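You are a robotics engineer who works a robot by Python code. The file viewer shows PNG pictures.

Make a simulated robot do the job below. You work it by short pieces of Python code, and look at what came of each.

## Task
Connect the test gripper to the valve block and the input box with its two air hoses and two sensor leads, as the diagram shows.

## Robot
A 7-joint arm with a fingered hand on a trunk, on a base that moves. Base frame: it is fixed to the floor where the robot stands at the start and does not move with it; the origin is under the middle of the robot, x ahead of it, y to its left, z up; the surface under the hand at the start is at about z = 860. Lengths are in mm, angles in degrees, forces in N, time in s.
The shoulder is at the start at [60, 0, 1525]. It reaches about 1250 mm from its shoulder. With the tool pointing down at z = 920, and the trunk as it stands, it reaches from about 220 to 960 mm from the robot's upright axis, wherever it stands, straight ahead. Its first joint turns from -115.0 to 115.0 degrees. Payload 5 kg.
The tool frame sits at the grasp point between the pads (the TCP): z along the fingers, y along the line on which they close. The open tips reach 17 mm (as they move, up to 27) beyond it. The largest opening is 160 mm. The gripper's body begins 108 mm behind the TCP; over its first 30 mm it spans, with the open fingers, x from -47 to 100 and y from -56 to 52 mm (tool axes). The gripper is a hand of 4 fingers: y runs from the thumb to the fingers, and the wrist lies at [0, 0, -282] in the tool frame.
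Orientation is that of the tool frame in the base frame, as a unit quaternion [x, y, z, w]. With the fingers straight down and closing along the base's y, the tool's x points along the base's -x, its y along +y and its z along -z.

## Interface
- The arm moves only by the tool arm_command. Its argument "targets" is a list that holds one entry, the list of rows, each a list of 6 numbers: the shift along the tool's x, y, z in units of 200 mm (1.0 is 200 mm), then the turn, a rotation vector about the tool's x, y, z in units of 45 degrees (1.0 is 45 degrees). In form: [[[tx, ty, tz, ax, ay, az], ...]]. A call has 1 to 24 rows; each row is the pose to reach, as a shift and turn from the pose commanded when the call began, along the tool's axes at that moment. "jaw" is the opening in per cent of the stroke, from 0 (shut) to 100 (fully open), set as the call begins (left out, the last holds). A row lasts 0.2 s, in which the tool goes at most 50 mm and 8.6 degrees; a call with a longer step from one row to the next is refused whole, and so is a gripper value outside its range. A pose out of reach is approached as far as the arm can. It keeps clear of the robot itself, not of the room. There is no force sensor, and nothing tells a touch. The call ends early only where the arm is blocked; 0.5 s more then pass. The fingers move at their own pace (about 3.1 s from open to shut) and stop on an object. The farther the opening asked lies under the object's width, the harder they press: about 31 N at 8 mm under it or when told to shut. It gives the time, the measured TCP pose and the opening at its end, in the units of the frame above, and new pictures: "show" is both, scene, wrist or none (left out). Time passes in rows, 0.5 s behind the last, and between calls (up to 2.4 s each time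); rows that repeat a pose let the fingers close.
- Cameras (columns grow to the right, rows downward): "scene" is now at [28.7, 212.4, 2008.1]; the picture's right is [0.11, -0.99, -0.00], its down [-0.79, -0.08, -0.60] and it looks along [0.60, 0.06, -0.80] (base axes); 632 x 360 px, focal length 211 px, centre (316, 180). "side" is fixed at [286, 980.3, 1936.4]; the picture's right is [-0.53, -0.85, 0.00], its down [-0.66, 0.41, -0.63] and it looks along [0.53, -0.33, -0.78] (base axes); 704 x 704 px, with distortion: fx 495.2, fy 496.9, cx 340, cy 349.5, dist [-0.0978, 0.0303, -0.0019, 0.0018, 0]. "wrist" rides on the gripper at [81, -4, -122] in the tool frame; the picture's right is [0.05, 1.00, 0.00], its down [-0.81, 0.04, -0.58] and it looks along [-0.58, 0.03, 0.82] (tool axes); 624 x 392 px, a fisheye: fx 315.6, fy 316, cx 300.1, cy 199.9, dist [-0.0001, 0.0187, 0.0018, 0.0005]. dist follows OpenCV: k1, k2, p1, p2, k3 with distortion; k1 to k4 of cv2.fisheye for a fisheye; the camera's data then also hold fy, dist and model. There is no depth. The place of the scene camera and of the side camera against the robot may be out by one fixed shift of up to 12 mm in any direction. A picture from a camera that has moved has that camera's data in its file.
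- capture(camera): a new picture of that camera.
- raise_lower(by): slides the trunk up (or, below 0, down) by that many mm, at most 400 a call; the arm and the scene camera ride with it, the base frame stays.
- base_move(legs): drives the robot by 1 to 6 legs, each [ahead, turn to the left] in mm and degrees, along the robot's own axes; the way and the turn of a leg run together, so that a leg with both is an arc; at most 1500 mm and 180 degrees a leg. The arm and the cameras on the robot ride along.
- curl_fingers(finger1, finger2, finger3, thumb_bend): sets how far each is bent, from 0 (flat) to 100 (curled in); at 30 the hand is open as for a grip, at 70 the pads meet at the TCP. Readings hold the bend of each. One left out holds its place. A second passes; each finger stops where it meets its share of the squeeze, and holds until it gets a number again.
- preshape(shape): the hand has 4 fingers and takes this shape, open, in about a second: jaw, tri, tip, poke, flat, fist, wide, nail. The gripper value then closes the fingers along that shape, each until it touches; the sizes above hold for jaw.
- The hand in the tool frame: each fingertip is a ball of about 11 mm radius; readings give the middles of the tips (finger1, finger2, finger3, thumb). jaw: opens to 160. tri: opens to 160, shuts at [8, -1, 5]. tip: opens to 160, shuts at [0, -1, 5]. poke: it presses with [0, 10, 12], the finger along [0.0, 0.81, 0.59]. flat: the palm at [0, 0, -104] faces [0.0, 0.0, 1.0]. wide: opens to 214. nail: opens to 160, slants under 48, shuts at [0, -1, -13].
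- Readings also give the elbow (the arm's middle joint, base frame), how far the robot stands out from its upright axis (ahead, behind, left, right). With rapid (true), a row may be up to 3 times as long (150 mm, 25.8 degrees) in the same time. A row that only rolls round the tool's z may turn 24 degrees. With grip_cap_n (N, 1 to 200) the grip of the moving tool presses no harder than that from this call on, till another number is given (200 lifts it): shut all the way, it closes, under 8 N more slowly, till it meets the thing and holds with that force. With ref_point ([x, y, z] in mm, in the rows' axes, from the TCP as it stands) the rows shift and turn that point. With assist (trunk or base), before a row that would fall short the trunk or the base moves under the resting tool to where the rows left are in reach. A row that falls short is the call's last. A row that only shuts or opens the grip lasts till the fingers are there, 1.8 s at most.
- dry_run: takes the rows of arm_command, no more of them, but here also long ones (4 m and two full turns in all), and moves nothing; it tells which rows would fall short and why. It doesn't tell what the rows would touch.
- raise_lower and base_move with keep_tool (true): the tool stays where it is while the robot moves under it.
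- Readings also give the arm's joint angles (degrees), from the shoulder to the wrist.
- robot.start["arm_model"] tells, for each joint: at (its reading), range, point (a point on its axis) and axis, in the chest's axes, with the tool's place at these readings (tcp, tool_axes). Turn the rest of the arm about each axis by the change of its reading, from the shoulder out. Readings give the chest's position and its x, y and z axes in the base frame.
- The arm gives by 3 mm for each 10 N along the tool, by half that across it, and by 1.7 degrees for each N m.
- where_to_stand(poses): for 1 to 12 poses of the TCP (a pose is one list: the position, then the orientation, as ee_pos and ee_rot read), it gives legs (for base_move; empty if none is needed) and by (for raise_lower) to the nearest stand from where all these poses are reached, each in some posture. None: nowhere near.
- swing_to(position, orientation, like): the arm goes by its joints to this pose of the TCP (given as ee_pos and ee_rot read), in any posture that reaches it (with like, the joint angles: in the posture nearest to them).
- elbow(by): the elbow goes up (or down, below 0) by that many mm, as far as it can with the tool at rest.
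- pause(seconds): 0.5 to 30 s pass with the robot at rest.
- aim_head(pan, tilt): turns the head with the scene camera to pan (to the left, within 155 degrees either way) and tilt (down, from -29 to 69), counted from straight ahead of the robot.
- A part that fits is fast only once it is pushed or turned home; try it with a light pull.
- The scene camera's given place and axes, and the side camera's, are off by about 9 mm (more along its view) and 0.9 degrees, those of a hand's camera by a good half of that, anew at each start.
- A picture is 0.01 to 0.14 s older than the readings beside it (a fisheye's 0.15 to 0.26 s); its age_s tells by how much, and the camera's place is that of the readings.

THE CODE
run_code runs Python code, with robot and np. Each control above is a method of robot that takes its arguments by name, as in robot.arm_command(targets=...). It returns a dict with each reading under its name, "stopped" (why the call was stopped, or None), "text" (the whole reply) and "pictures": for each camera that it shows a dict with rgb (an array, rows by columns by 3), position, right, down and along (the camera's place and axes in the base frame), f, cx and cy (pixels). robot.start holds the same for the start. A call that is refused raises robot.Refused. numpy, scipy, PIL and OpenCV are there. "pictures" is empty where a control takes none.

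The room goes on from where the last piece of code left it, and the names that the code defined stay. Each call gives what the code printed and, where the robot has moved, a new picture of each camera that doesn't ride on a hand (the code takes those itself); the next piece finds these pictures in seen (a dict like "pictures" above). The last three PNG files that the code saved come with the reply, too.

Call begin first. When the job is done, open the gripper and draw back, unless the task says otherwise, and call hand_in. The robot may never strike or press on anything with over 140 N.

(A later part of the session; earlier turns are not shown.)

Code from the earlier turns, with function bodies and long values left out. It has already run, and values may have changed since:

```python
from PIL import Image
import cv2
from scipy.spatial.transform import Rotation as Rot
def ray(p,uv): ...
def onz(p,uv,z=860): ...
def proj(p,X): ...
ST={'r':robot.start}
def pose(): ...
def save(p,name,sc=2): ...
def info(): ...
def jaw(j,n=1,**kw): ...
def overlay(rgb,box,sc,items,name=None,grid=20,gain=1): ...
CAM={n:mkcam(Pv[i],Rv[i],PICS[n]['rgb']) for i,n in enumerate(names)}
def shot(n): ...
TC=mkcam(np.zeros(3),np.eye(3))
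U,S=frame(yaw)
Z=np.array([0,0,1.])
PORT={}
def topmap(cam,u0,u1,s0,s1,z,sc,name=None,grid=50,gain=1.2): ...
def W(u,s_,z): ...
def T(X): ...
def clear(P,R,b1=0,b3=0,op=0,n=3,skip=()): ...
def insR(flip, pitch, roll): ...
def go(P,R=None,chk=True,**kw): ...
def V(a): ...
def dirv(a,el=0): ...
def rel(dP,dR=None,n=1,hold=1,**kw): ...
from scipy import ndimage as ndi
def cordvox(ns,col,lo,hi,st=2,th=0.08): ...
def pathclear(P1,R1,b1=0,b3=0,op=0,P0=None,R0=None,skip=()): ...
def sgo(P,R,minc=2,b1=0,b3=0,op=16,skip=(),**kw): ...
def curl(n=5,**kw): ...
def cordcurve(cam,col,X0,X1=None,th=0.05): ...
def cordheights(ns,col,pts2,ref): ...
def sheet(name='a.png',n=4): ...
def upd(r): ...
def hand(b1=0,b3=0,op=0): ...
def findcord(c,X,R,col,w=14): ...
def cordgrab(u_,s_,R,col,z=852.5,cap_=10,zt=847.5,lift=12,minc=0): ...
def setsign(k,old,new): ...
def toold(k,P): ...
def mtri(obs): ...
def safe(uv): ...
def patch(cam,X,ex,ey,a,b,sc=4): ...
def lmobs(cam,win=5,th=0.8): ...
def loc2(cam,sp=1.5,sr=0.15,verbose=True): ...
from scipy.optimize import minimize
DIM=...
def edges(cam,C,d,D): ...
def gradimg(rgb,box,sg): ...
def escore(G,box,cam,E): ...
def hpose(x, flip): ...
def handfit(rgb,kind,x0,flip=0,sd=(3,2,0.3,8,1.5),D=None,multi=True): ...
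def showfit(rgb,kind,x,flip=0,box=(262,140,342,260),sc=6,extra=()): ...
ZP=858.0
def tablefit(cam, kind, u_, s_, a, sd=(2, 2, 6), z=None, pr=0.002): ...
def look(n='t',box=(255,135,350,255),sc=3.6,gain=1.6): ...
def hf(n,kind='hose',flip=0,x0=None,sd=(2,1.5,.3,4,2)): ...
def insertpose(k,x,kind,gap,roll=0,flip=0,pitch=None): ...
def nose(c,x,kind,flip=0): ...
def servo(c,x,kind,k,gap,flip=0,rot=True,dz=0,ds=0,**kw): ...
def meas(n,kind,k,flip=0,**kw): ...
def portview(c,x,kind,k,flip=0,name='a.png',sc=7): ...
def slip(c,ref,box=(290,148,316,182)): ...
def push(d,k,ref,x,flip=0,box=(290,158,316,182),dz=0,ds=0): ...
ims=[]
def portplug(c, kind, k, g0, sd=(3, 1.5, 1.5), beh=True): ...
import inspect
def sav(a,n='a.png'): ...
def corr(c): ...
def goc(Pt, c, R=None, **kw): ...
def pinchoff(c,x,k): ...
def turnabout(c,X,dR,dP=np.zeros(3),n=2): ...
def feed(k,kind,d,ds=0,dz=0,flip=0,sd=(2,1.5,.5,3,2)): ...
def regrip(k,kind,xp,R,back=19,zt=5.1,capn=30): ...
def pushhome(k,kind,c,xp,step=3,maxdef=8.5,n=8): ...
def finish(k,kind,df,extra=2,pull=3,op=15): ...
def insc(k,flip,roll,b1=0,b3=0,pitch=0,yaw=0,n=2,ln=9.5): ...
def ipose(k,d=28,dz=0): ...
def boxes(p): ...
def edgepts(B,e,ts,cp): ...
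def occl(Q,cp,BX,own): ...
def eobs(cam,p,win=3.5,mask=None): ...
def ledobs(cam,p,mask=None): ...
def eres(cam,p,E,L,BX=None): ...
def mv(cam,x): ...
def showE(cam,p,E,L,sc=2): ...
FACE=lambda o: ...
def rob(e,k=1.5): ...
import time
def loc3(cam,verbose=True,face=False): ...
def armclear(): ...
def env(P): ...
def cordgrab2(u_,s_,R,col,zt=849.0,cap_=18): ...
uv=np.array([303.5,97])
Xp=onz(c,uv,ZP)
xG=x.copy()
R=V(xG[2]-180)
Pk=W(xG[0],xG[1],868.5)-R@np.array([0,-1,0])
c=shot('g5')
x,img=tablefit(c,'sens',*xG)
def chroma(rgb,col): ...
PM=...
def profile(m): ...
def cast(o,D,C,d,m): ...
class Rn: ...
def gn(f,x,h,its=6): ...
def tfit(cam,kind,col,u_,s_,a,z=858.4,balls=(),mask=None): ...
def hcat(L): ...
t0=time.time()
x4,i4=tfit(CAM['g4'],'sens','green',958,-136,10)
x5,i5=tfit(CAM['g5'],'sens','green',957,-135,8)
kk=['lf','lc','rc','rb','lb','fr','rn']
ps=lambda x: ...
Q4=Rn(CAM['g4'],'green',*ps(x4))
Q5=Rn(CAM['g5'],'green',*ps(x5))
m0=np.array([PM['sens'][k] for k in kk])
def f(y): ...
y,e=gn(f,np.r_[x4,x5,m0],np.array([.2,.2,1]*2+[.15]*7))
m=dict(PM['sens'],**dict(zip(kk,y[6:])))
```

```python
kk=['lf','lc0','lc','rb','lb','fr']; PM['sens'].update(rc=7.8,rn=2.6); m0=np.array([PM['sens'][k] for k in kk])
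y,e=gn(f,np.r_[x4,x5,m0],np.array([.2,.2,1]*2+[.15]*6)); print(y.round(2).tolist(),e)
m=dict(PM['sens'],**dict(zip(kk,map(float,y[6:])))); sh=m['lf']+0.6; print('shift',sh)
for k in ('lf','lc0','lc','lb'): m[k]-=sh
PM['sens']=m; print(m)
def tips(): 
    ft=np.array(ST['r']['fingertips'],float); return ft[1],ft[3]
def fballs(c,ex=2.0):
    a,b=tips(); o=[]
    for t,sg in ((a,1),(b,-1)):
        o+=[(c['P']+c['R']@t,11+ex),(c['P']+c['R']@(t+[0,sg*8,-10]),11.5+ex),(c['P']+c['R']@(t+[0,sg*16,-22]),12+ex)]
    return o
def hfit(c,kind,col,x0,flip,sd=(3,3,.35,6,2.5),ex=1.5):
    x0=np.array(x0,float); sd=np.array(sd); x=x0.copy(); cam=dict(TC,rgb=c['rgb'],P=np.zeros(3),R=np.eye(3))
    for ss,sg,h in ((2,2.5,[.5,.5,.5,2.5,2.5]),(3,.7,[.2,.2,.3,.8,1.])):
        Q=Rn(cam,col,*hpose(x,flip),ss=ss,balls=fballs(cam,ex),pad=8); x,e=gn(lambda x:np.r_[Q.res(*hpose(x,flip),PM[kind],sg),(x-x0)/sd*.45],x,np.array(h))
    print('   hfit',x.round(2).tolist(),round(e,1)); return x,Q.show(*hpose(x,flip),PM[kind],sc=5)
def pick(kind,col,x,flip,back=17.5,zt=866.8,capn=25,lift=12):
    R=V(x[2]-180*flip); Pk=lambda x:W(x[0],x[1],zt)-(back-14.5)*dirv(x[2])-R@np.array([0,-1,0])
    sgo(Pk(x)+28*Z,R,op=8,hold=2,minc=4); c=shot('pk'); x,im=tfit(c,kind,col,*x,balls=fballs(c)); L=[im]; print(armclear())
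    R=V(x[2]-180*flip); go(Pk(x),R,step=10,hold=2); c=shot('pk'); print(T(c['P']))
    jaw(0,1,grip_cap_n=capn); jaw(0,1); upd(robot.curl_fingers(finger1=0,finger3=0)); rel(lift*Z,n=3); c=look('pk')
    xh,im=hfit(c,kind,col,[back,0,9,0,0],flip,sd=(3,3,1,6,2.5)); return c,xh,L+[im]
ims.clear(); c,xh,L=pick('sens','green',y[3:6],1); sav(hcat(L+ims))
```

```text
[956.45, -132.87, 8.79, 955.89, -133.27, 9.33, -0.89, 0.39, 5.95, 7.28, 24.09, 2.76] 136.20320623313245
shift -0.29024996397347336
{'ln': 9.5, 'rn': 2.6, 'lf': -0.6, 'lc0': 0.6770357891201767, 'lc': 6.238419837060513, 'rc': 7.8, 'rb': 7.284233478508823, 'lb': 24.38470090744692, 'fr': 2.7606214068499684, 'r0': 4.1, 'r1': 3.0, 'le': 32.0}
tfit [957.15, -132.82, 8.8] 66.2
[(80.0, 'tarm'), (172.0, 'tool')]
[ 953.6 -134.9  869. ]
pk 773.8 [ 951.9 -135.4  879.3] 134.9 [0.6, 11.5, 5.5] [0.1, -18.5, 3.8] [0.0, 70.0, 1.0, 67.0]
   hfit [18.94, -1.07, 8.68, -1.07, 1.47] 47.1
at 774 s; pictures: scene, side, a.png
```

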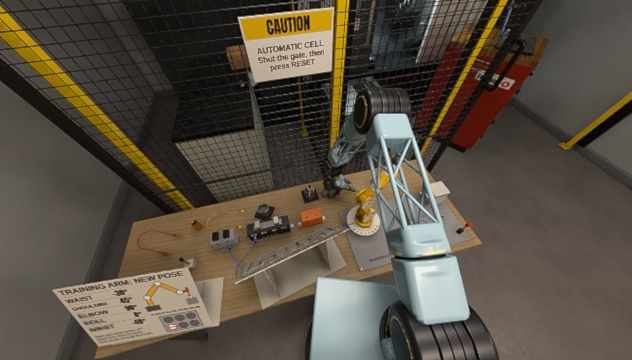

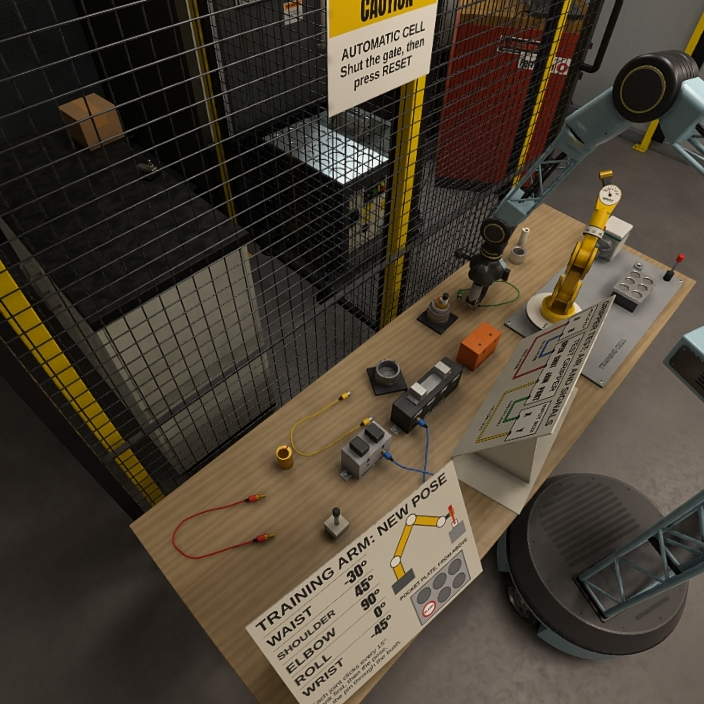

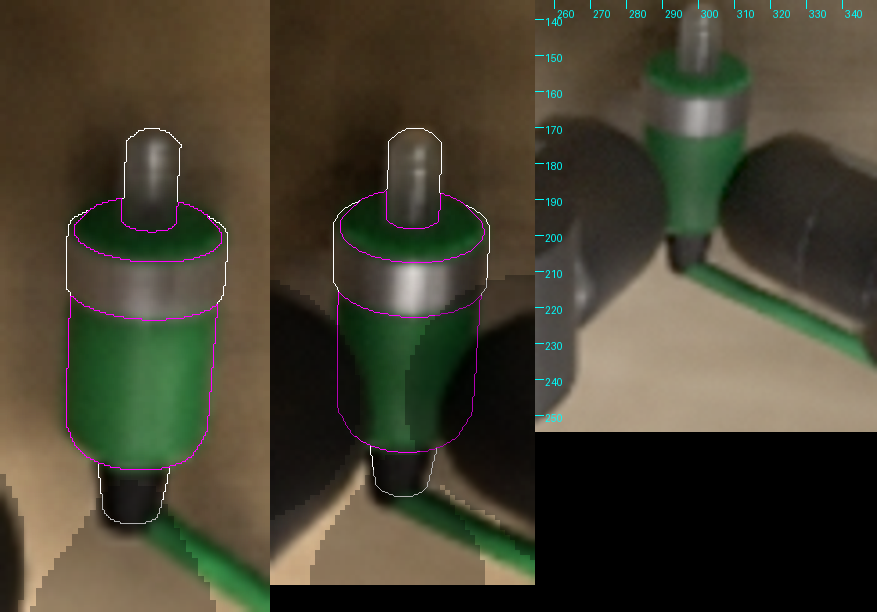

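```python
DIM['sens'].update(ln=9.5)
def tipw(c,x,kind,flip): C,d=hpose(x,flip); return c['P']+c['R']@(C+PM[kind]['ln']*d),c['R']@d
def meas3(k,kind,col,flip,x0,z0,loc=True,fit=True,sd=(2,2,.25,4,2)):
    c=shot('m'); x0=np.array(x0); 
    if fit: x0[2]=z0; x,im=hfit(c,kind,col,x0,flip,sd=sd); ims.append(im)
    else: x=x0
    if loc:
        c=loc3(c) if flip else loc2(c); tp,dw=tipw(c,x,kind,flip); print('  ',ST['r']['time'],'tip-port',T(tp-PORT[k]).round(2).tolist(),'dir',np.degrees(T(dw)[1:]).round(1))
    return c,x
ims.clear(); kw=dict(op=0,minc=6)
sgo(W(940,-130,960),V(-175),step=30,**kw); sgo(W(880,-60,1010),insR(1,0,15),step=30,**kw)
P,R=insertpose('X',xh,'sens',2,roll=37,flip=1); print(T(P),clear(P,R,0,0,0,3))
sgo(P+105*Z,R,step=30,hold=1,**kw); c,xh=meas3('X','sens','green',1,xh,8.9); save(c,'b.png',2); sav(hcat(ims))
P,R=insertpose('X',xh,'sens',6,roll=37,flip=1); print(T(P),clear(P,R,0,0,0,3),pathclear(P,R))
```

```text
[780.4  46.7 900.3] [(10.8, 'sign', 'f3'), (13.0, 'grip', 'th'), (17.1, 'inbox', 'th')]
   hfit [18.12, -0.53, 9.0, -1.6, -1.23] 120.1
loc3 dP [ 0.5  0.9 -1.3] sd [0.19, 0.21, 0.25] dR [-0.12, 0.08, -0.04] n 66 chi 0.56
   779.4 tip-port [-0.93, -0.71, 102.25] dir [-1.1 -2.8]
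[776.8  47.3 900.2] [(5.4, 'sign', 'f3'), (19.3, 'grip', 'th'), (20.8, 'inbox', 'th')] (5.4, 'sign', 'f3', np.float64(1.0))
at 779 s; pictures: scene, side, b.png, a.png
```

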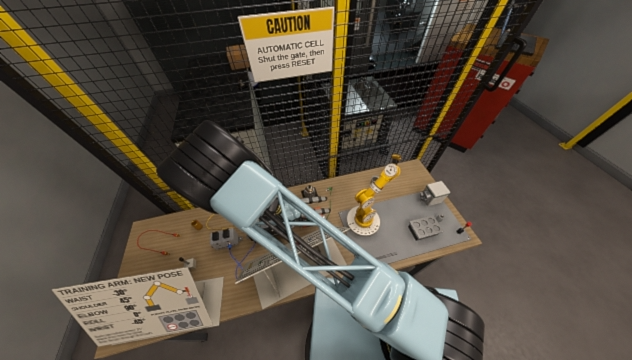

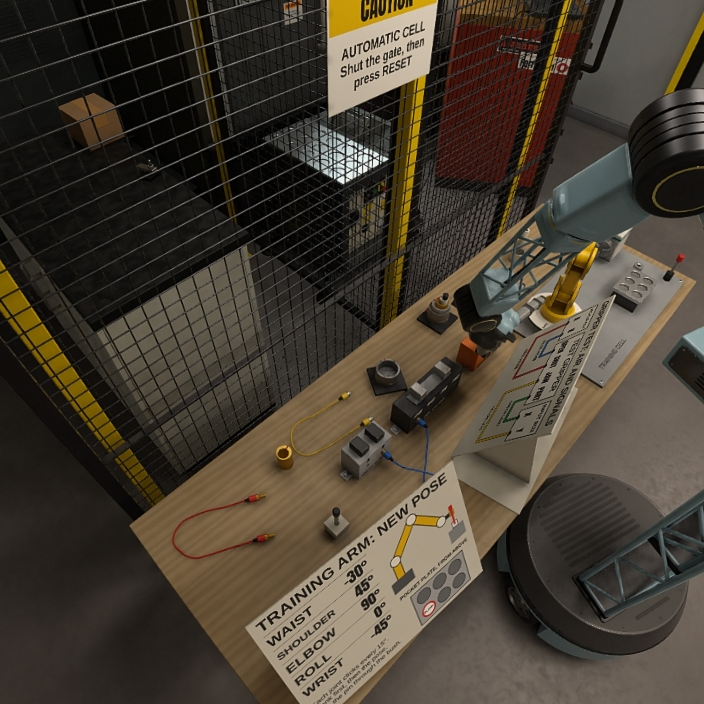

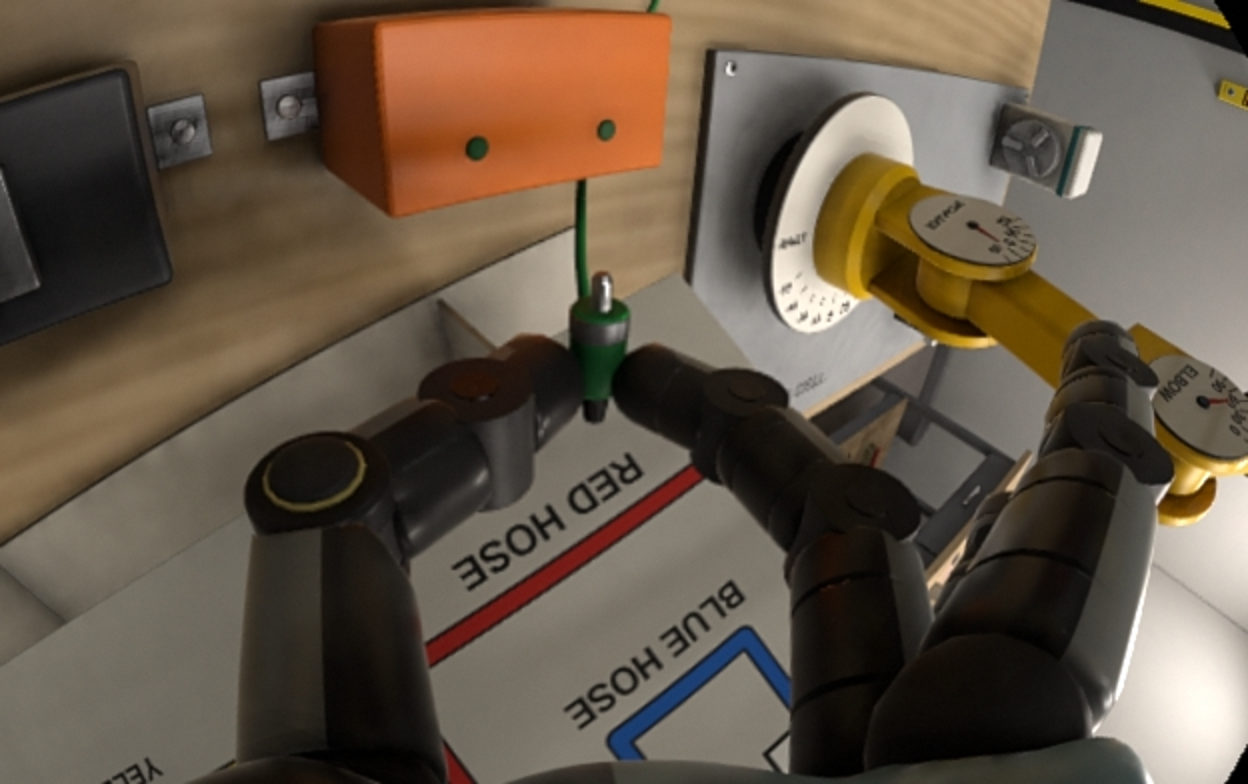

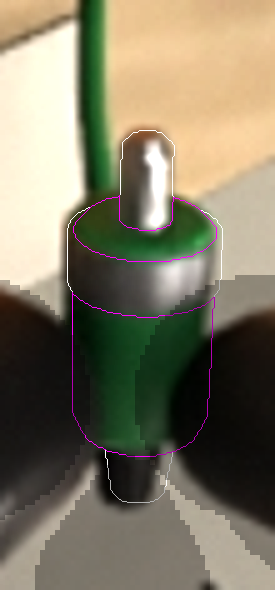

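```python
def sides(cam,C,d,m,pin=True):
    v=cam['position']-C; a=np.cross(d,v); a/=np.linalg.norm(a); E=[]
    def side(l0,l1,r0,r1,n):
        for sg in(-1,1): E.append(np.array([C-(l0+(l1-l0)*t)*d+sg*(r0+(r1-r0)*t)*a for t in np.linspace(0,1,n)]))
    if pin: side(-m['ln']+1.5,-2,m['rn'],m['rn'],8)
    side(1,4.5,7.65,7.65,4); side(28,32,3.5,3.1,7); return E
def latfit(c,kind,x,flip,pin=True):
    box=np.array([250,110,360,270]); G=gradimg(c['rgb'],box,.6); best=None
    f=lambda q:-escore(G,box,TC,sides(TC,*hpose([x[0],q[0],x[2],q[1],x[4]],flip),PM[kind],pin))
    q=min([np.array([x[1]+a,x[3]+b]) for a in np.arange(-.9,.91,.15) for b in np.arange(-3,3.1,.5)],key=f)
    r=minimize(f,q,method='Nelder-Mead',options=dict(initial_simplex=np.vstack([q,q+[.1,0],q+[0,.3]]),xatol=.01,fatol=1e-5)); x=x.copy(); x[1],x[3]=r.x
    print('   lat',x.round(2).tolist(),round(-r.fun,2)); return x
def hshow(c,kind,col,x,flip):
    cam=dict(TC,rgb=c['rgb']); return Rn(cam,col,*hpose(x,flip),pad=10).show(*hpose(x,flip),PM[kind],sc=6)
def meas3(k,kind,col,flip,x0,z0,fit=True,sd=(2,2,.25,4,2),pin=True):
    c=shot('m'); x=np.array(x0); 
    if fit: x[2]=z0; x,im=hfit(c,kind,col,x,flip,sd=sd); x=latfit(c,kind,x,flip,pin)
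    ims.append(hshow(c,kind,col,x,flip))
    c=loc3(c) if flip else loc2(c); tp,dw=tipw(c,x,kind,flip); print('  ',ST['r']['time'],'tip-port',T(tp-PORT[k]).round(2).tolist(),'dir',np.degrees(T(dw)[1:]).round(1))
    return c,x
ims.clear(); x1=latfit(CAM['m'],'sens',xh,1); ims.append(hshow(CAM['m'],'sens','green',x1,1))
x0=latfit(CAM['pk'],'sens',np.array([18.94,-1.07,8.68,-1.07,1.47]),1); ims.append(hshow(CAM['pk'],'sens','green',x0,1))
xh=x1.copy(); xh[4]=0; xh[0]=18.6
P,R=insertpose('X',xh,'sens',5,roll=38,flip=1); print(T(P),clear(P,R,0,0,0,3))
sgo(P+45*Z,R,step=25,hold=1,op=0,minc=5); c,xh=meas3('X','sens','green',1,xh,8.9); save(c,'b.png',2); sav(hcat(ims))
```

```text
lat [18.12, -1.39, 9.0, -0.12, -1.23] 0.75
   lat [18.94, -1.42, 8.68, -0.3, 1.47] 0.62
[777.5  46.7 900.6] [(10.7, 'sign', 'f3'), (18.3, 'grip', 'th'), (18.5, 'jaws', 'palm')]
   hfit [18.23, -0.37, 8.9, -2.51, -1.1] 97.5
   lat [18.23, -1.45, 8.9, 0.03, -1.1] 0.89
loc3 dP [ 0.7 -2.3 -1.3] sd [0.07, 0.13, 0.16] dR [-0.12, 0.17, -0.03] n 78 chi 0.56
   781.1 tip-port [-5.25, -1.39, 43.91] dir [-0.9 -0.8]
at 781 s; pictures: scene, side, b.png, a.png
```

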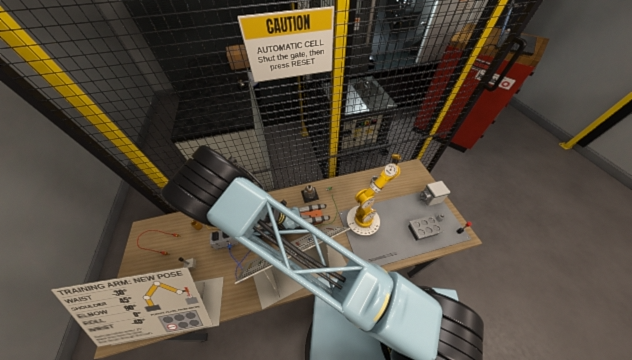

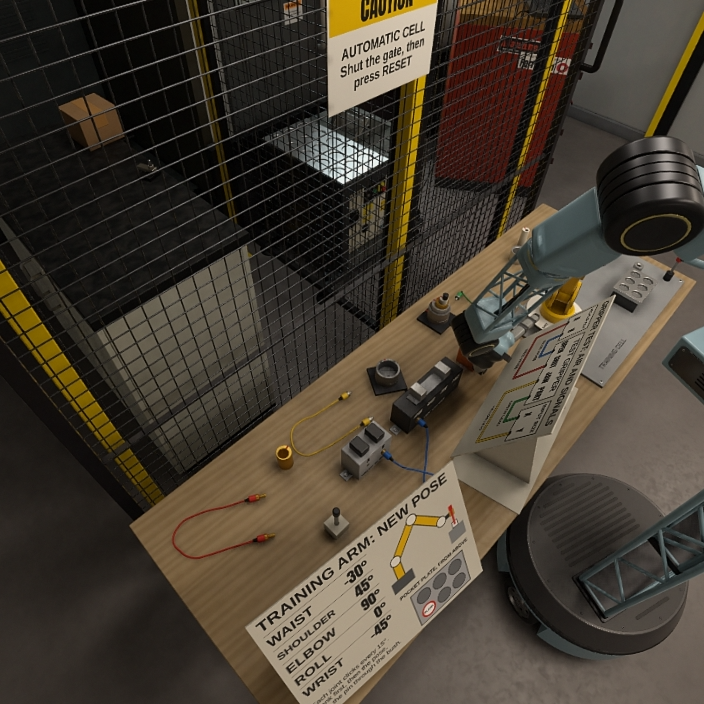

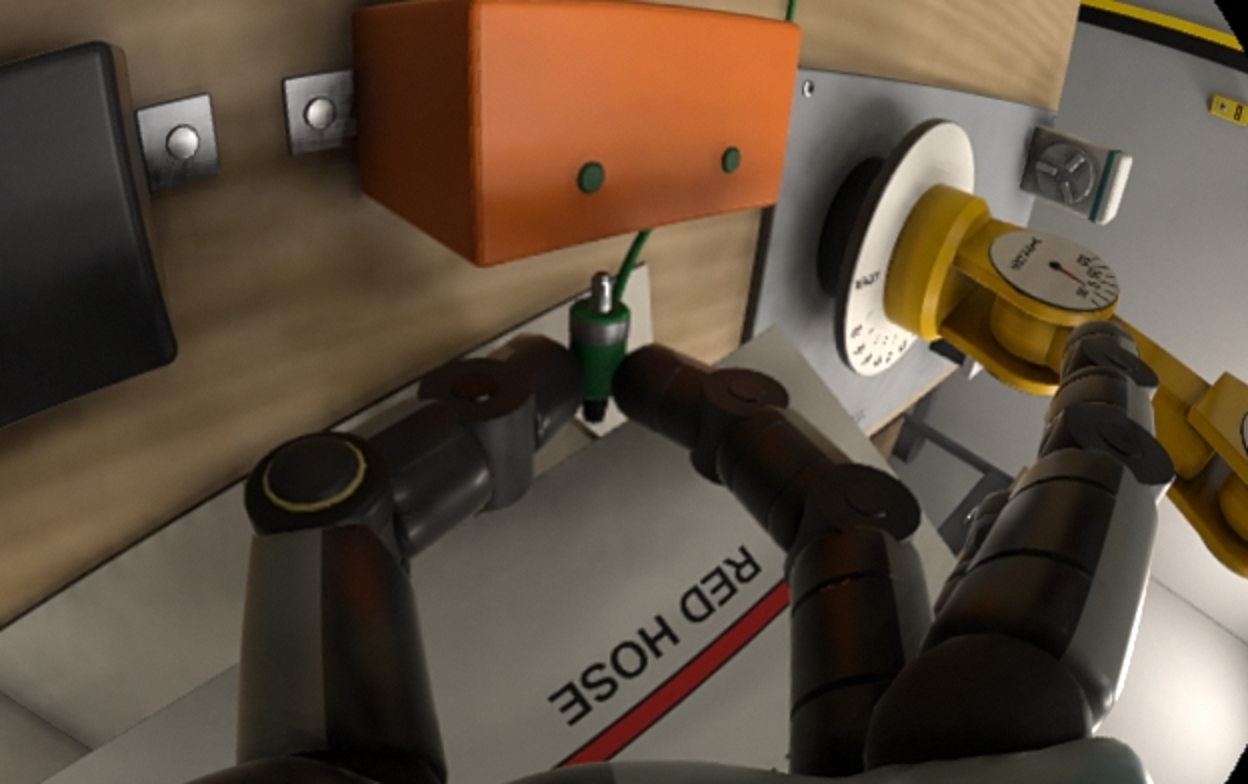

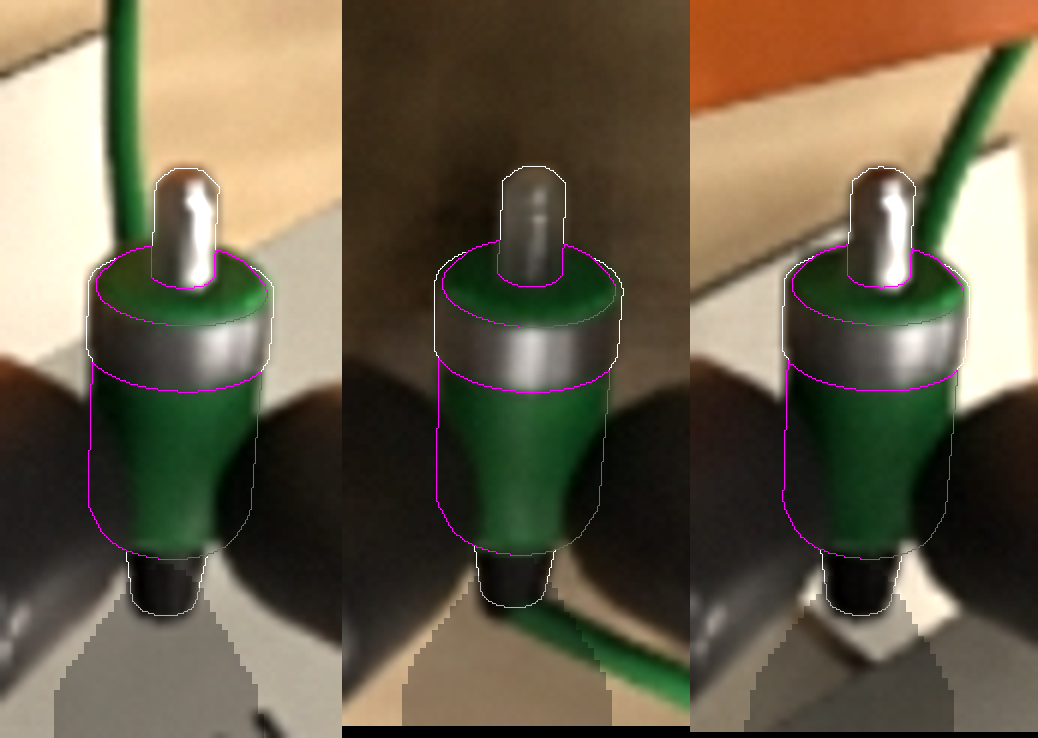

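```python
ims.clear(); xh=np.array([18.5,-1.42,8.9,-0.1,-0.3])
def servo3(c,x,kind,k,gap,flip,rot=False,dz=0,ds=0,step=4,hold=2):
    tp,dw=tipw(c,x,kind,flip); dR=np.degrees(np.cross(dw,U)) if rot else np.zeros(3)
    tgt=PORT[k]-gap*U+dz*Z+ds*S; arm=tp-c['P']; dP=tgt-(c['P']+Rot.from_rotvec(dR,degrees=True).apply(arm))
    return rel(dP,dR,n=int(np.ceil(max(np.linalg.norm(dP)/step,1))),hold=hold)
PORT['X']=W(810.6,42.55,892.7); PORT['Y']=W(810.6,-7.4,892.7)
servo3(c,xh,'sens','X',5,1,rot=True,step=10); c,_=meas3('X','sens','green',1,xh,8.9,fit=False)
servo3(c,xh,'sens','X',2.0,1); c,_=meas3('X','sens','green',1,xh,8.9,fit=False); ref=c
save(c,'b.png',2); sav(hcat(ims))
```

```text
loc3 dP [ 0.4 -0.6 -0.6] sd [0.05, 0.12, 0.12] dR [-0.27, 0.22, 0.02] n 81 chi 0.53
   782.5 tip-port [-5.17, 0.54, -0.32] dir [-0.2 -0.3]
loc3 dP [ 0.9  0.3 -1.2] sd [0.07, 0.1, 0.11] dR [0.1, 0.01, -0.19] n 58 chi 0.64
   783.2 tip-port [-1.3, 0.64, -0.12] dir [-0.5 -0.1]
at 783 s; pictures: scene, side, b.png, a.png
```

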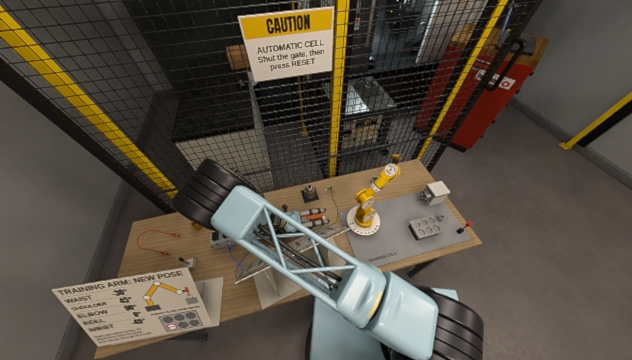

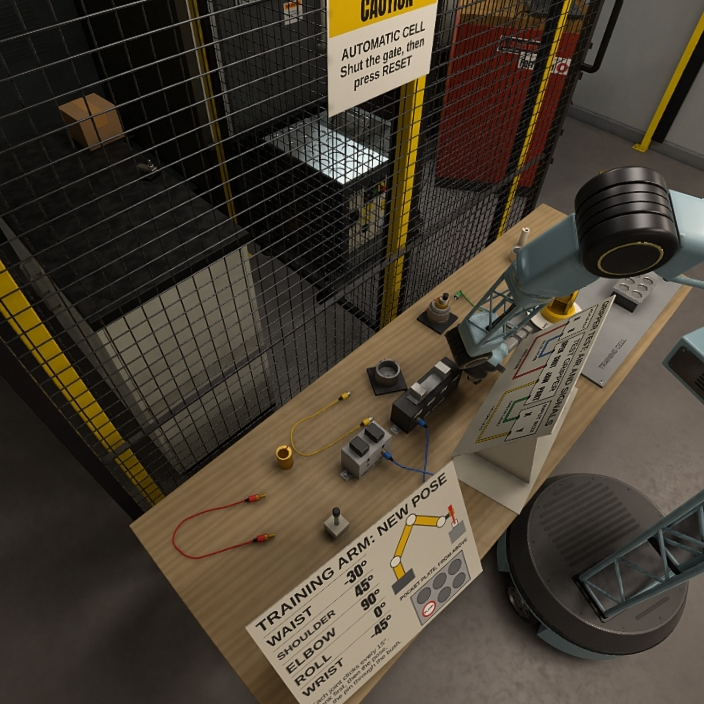

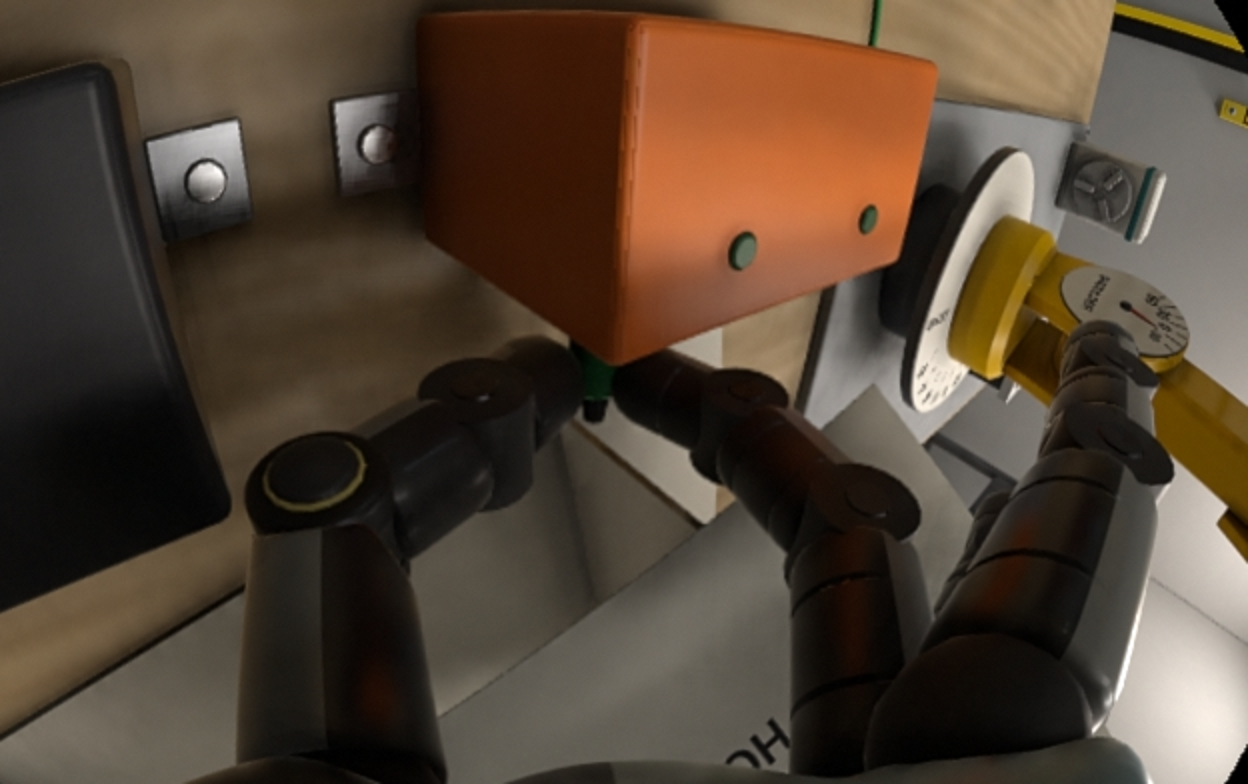

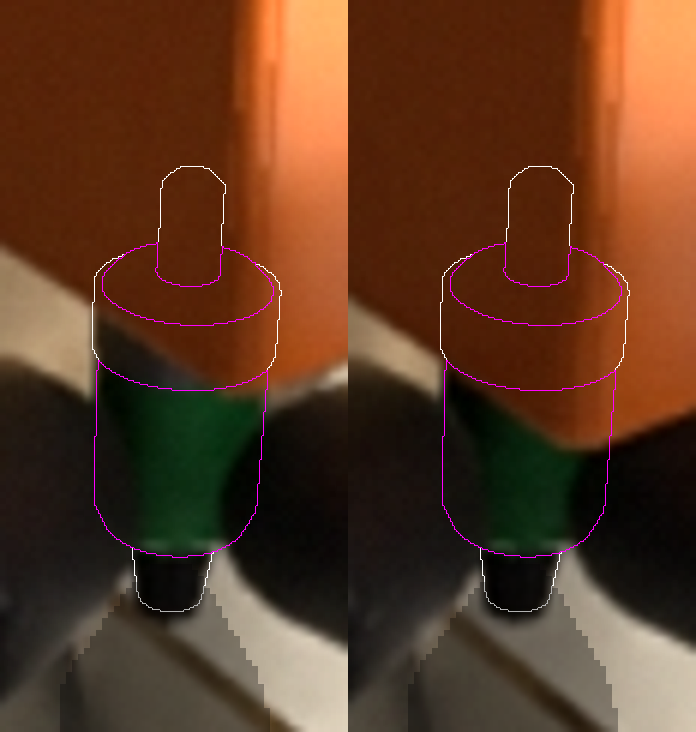

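```python
ims.clear()
def bootview(c): return np.array(overlay(c['rgb'],(275,165,320,225),7,[(proj(TC,e),(0,255,0)) for e in sides(TC,*hpose(xh,1),PM['sens'],False)[2:]],None,10,2.2))
def step3(k,c,gap,lat=1.0,kind='sens'):
    tp,dw=tipw(c,xh,kind,1); e=T(tp-PORT[k]); rel(gap*U-lat*(e[1]*S+e[2]*Z),n=2,hold=1); c=loc3(shot('m'),verbose=False); tp,dw=tipw(c,xh,kind,1)
    print('  ',ST['r']['time'],'cmd',gap,'tip-port',T(tp-PORT[k]).round(2).tolist(),'w',ST['r']['fingertips'][1],ST['r']['fingertips'][3]); ims.append(bootview(c)); return c
ims.append(bootview(ref))
c=step3('X',c,2.0); c=step3('X',c,2.0,lat=.6); sav(hcat(ims))
```

```text
784.2 cmd 2.0 tip-port [-0.53, -0.03, -0.38] w [-0.3, 4.7, 2.6] [0.4, -13.9, 1.7]
   785.2 cmd 2.0 tip-port [1.11, -0.84, 0.58] w [-0.3, 4.7, 2.6] [0.4, -13.9, 1.7]
at 785 s; pictures: scene, side, a.png
```

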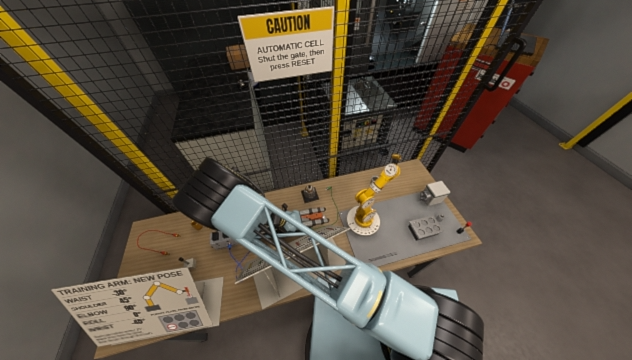

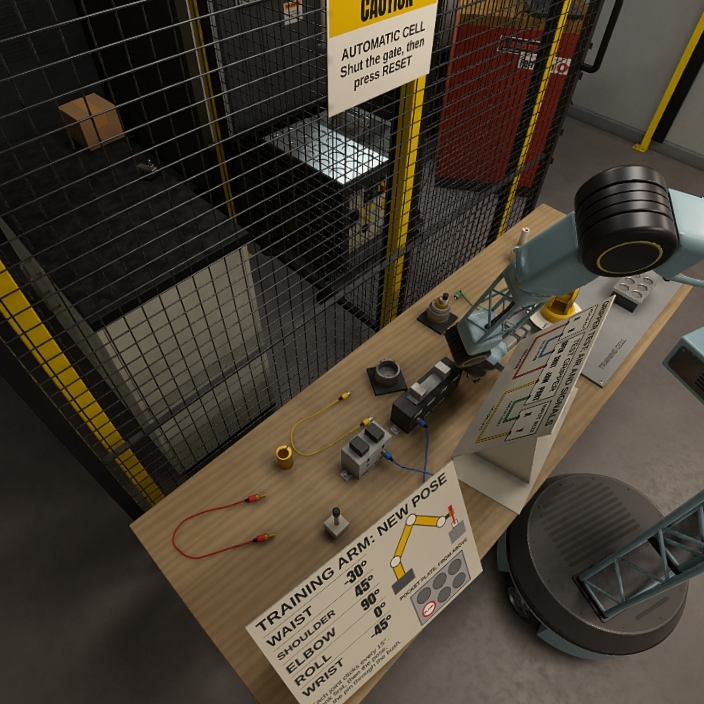

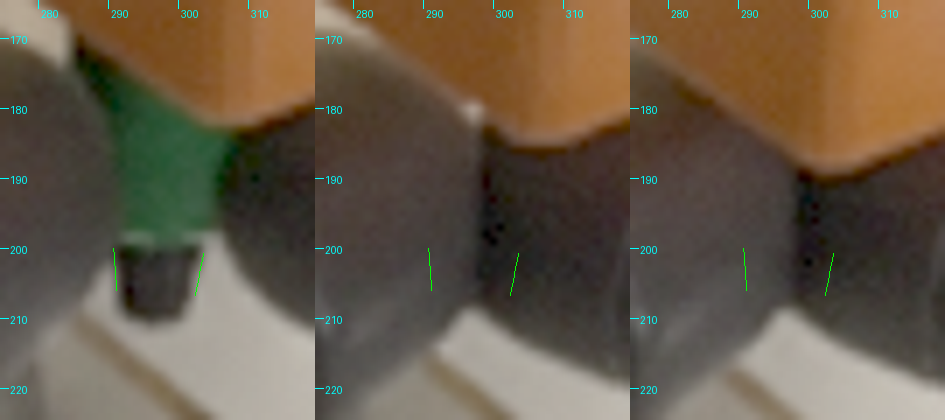

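```python
ims.clear()
p,R=pose(); sgo(p+100*Z,R,op=0,minc=3); sgo(W(790,60,1030),V(-180),op=0,minc=5); sgo(W(800,80,1030),V(-100),op=0,minc=5)
sgo(W(785,60,1000),V(-90),op=0,minc=5,hold=2); c=shot('z0'); save(c,'b.png',2); topmap(c,700,1000,-150,180,858,3.5,'a.png',grid=20)
```

```text
at 793 s; pictures: scene, side, b.png, a.png
```

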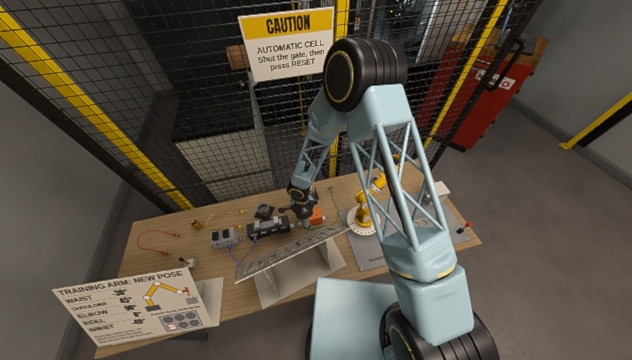

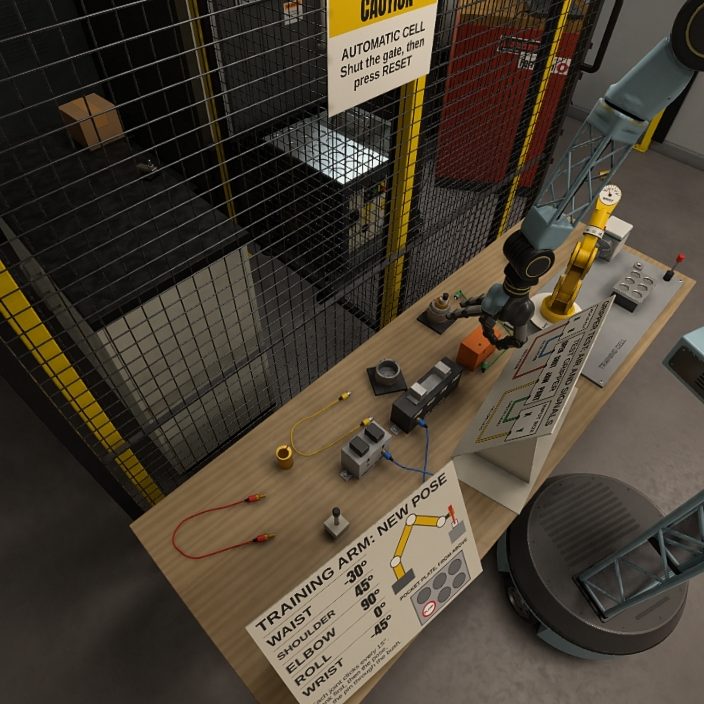

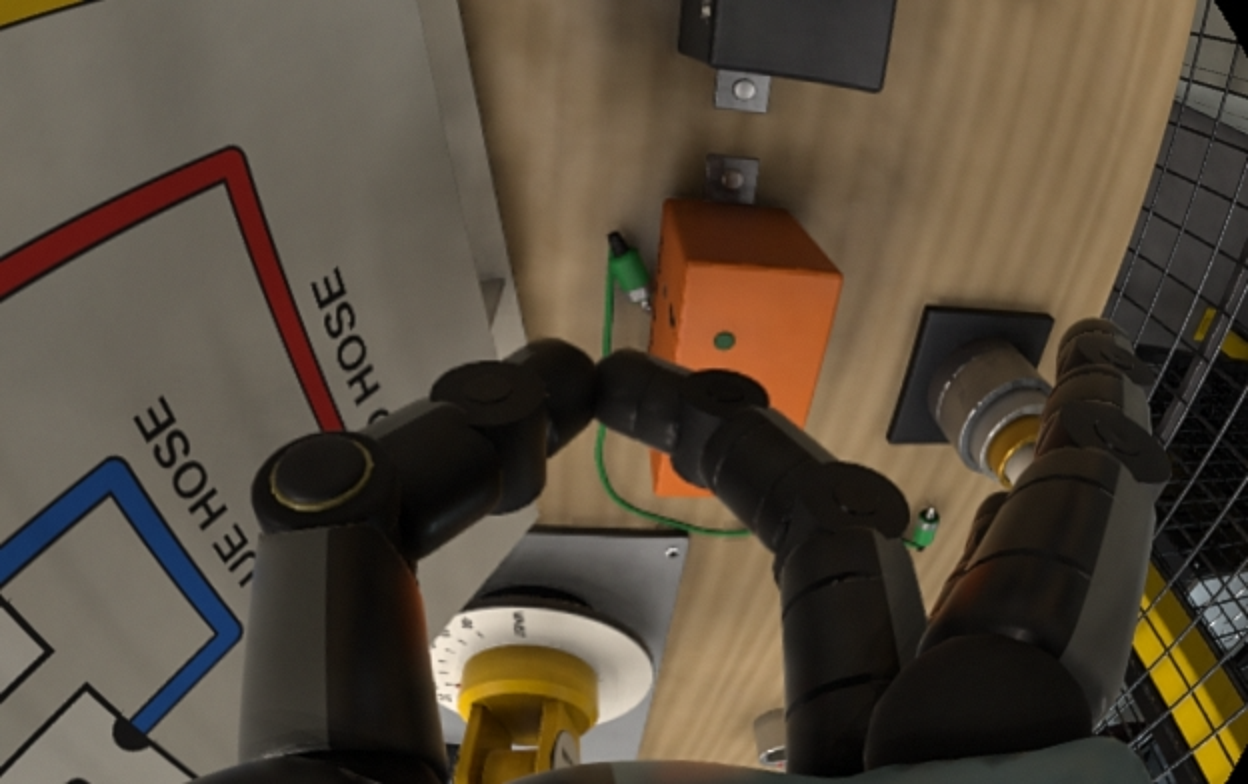

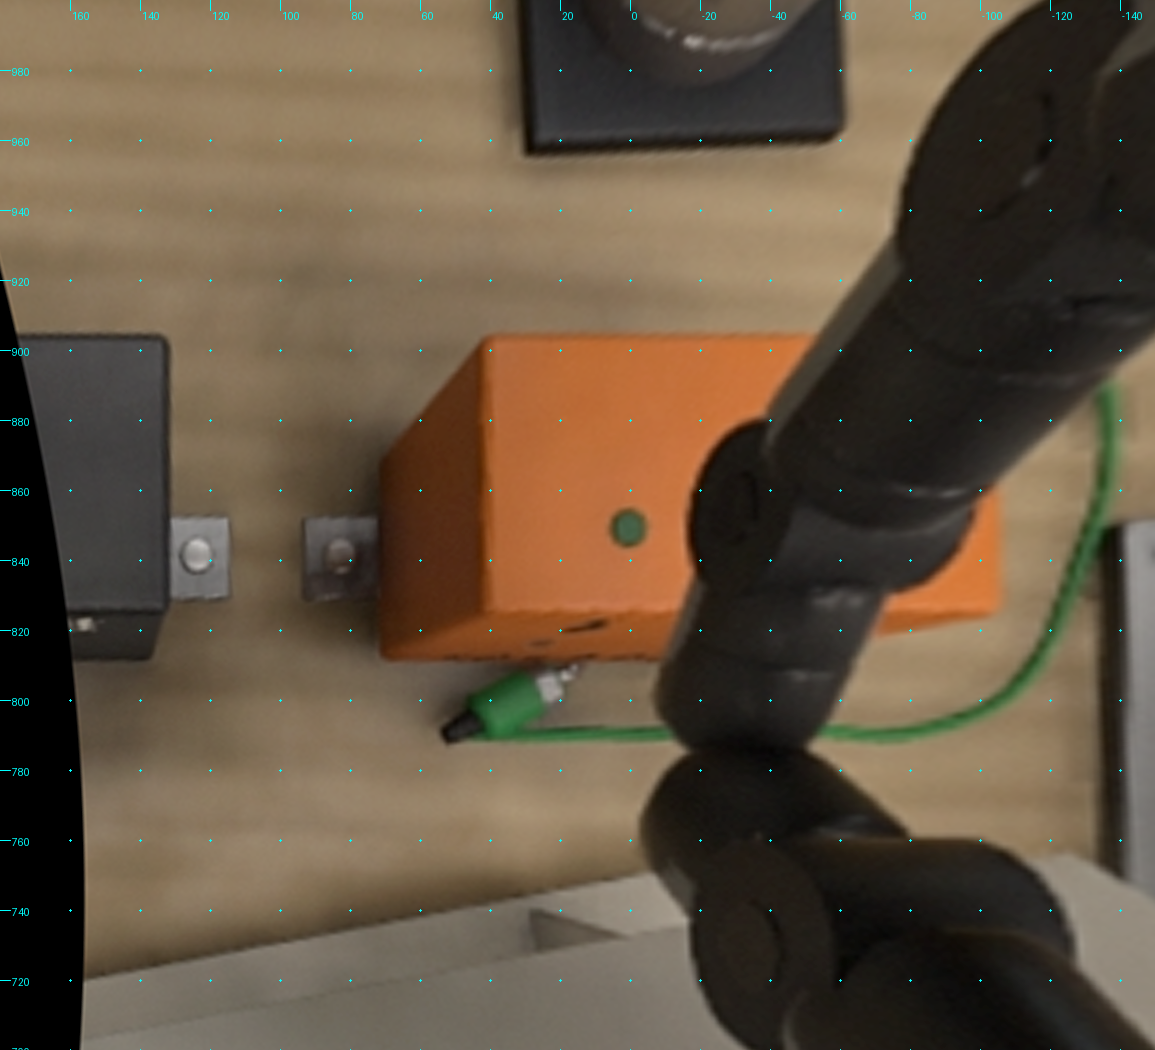

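```python
ims.clear()
sgo(W(850,20,1040),V(-120),op=0,minc=10); sgo(W(920,-110,1020),V(-180),op=0,minc=10)
upd(robot.preshape(shape='nail')); jaw(11,1); 
sgo(W(915,-125,960),V(-180),op=0,minc=10,hold=2); c=shot('z1'); print(armclear()); save(c,'b.png',2); topmap(c,780,1080,-230,80,853,3.5,'a.png',grid=20)
```

```text
[(87.0, 'tarm'), (218.0, 'sign')]
at 802 s; pictures: scene, side, b.png, a.png
```

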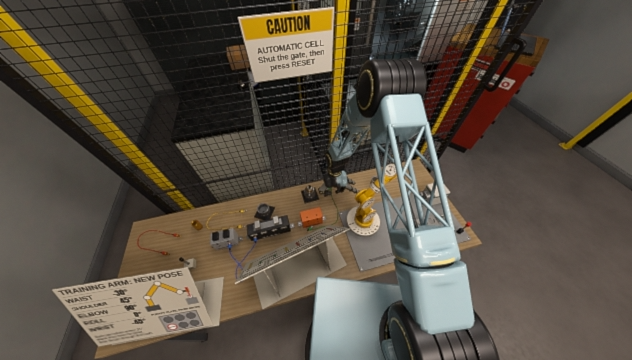

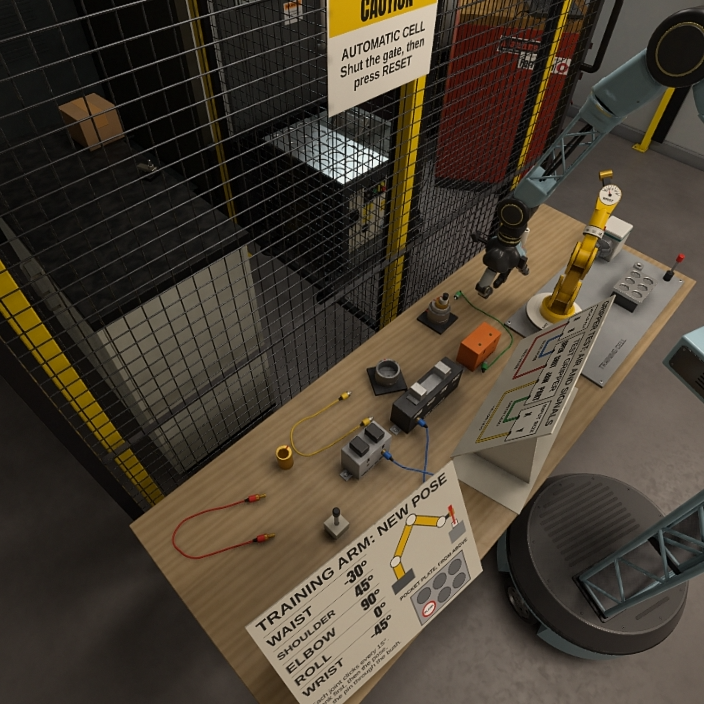

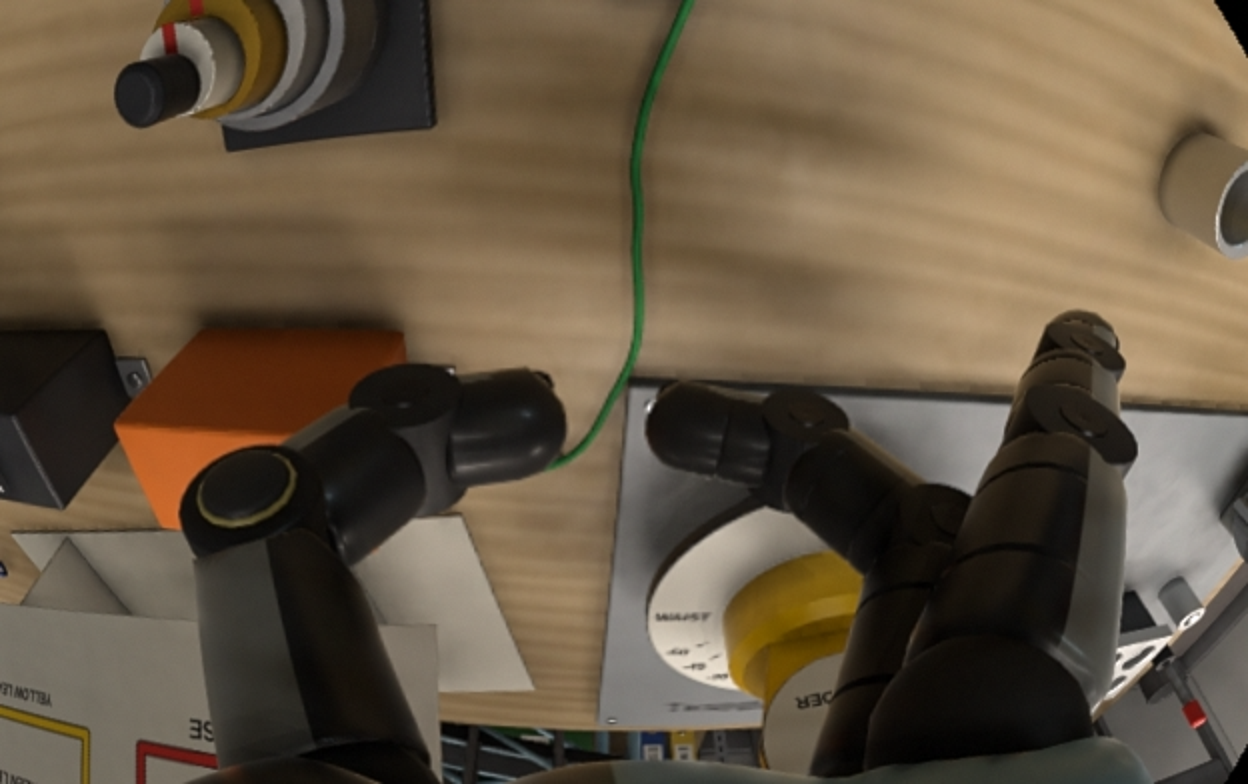

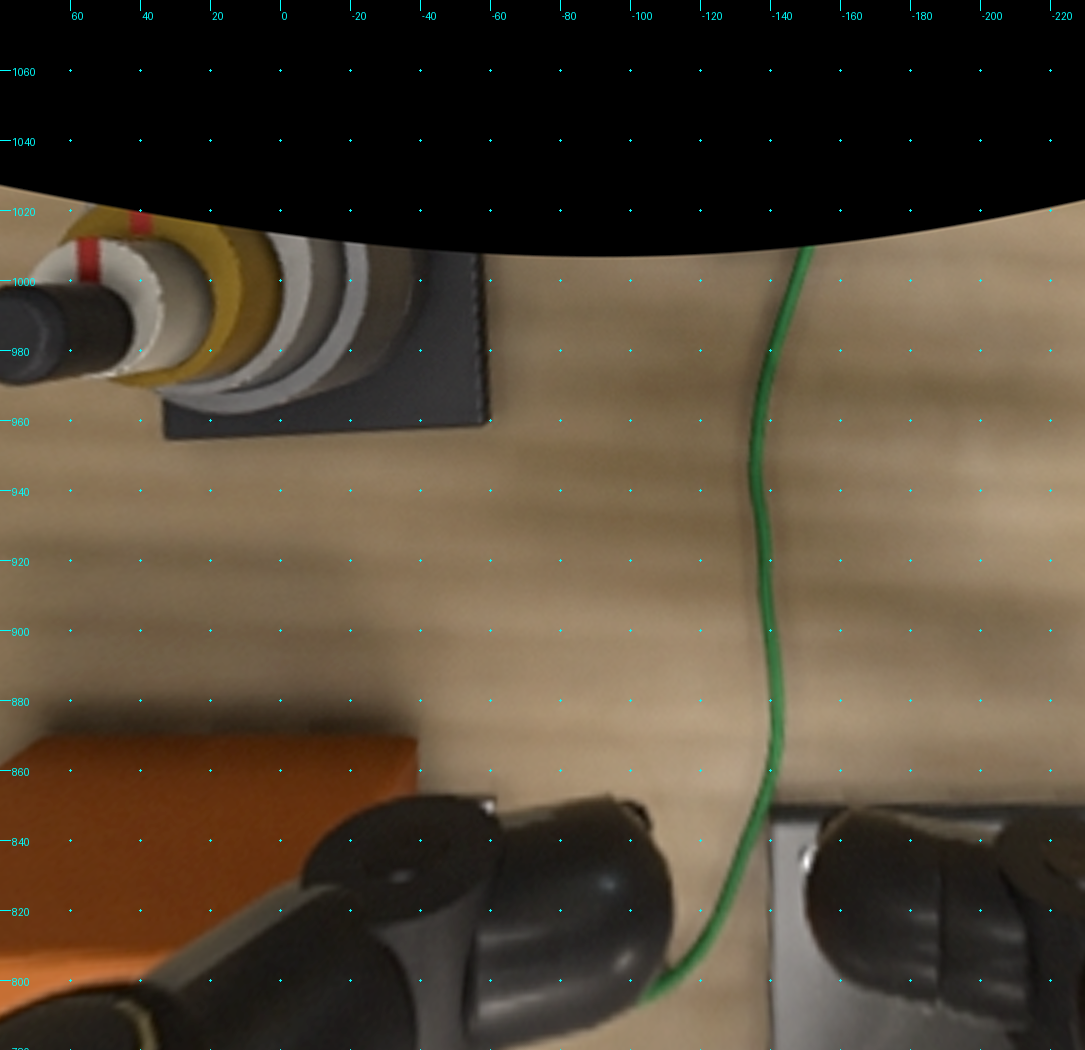

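```python
ims.clear()
R=V(-180); print(clear(W(907,-139,849),R,0,0,0,4))
cordgrab2(907,-139,R,'green'); rel(25*Z,n=2); c=look(); sheet('a.png',3); print(armclear())
```

```text
[(4.5, 'table', 'f1'), (6.2, 'tarm', 'f3'), (34.5, 'inbox', 'th'), (46.1, 'tool', 'th')]
cord at [ 907.  -137.6  852.5] skew 5.9 [(58.0, 'tarm'), (176.0, 'tool')]
t 804.8 [ 906.1 -137.9  849.5] 18.3 [-0.7, 18.8, -11.9] [0.1, -21.1, -13.7] [2.0, 71.0, 2.0, 56.0]
t 809.0 [ 905.3 -139.3  856.8] 126.8 [0.3, 6.3, -12.2] [0.1, -12.1, -14.3] [0.0, 75.0, 1.0, 85.0]
t 809.8 [ 906.6 -139.   882.1] 126.8 [0.3, 6.3, -12.2] [0.1, -12.1, -14.3] [0.0, 75.0, 1.0, 85.0]
[(55.0, 'tarm'), (176.0, 'tool')]
at 810 s; pictures: scene, side, a.png
```

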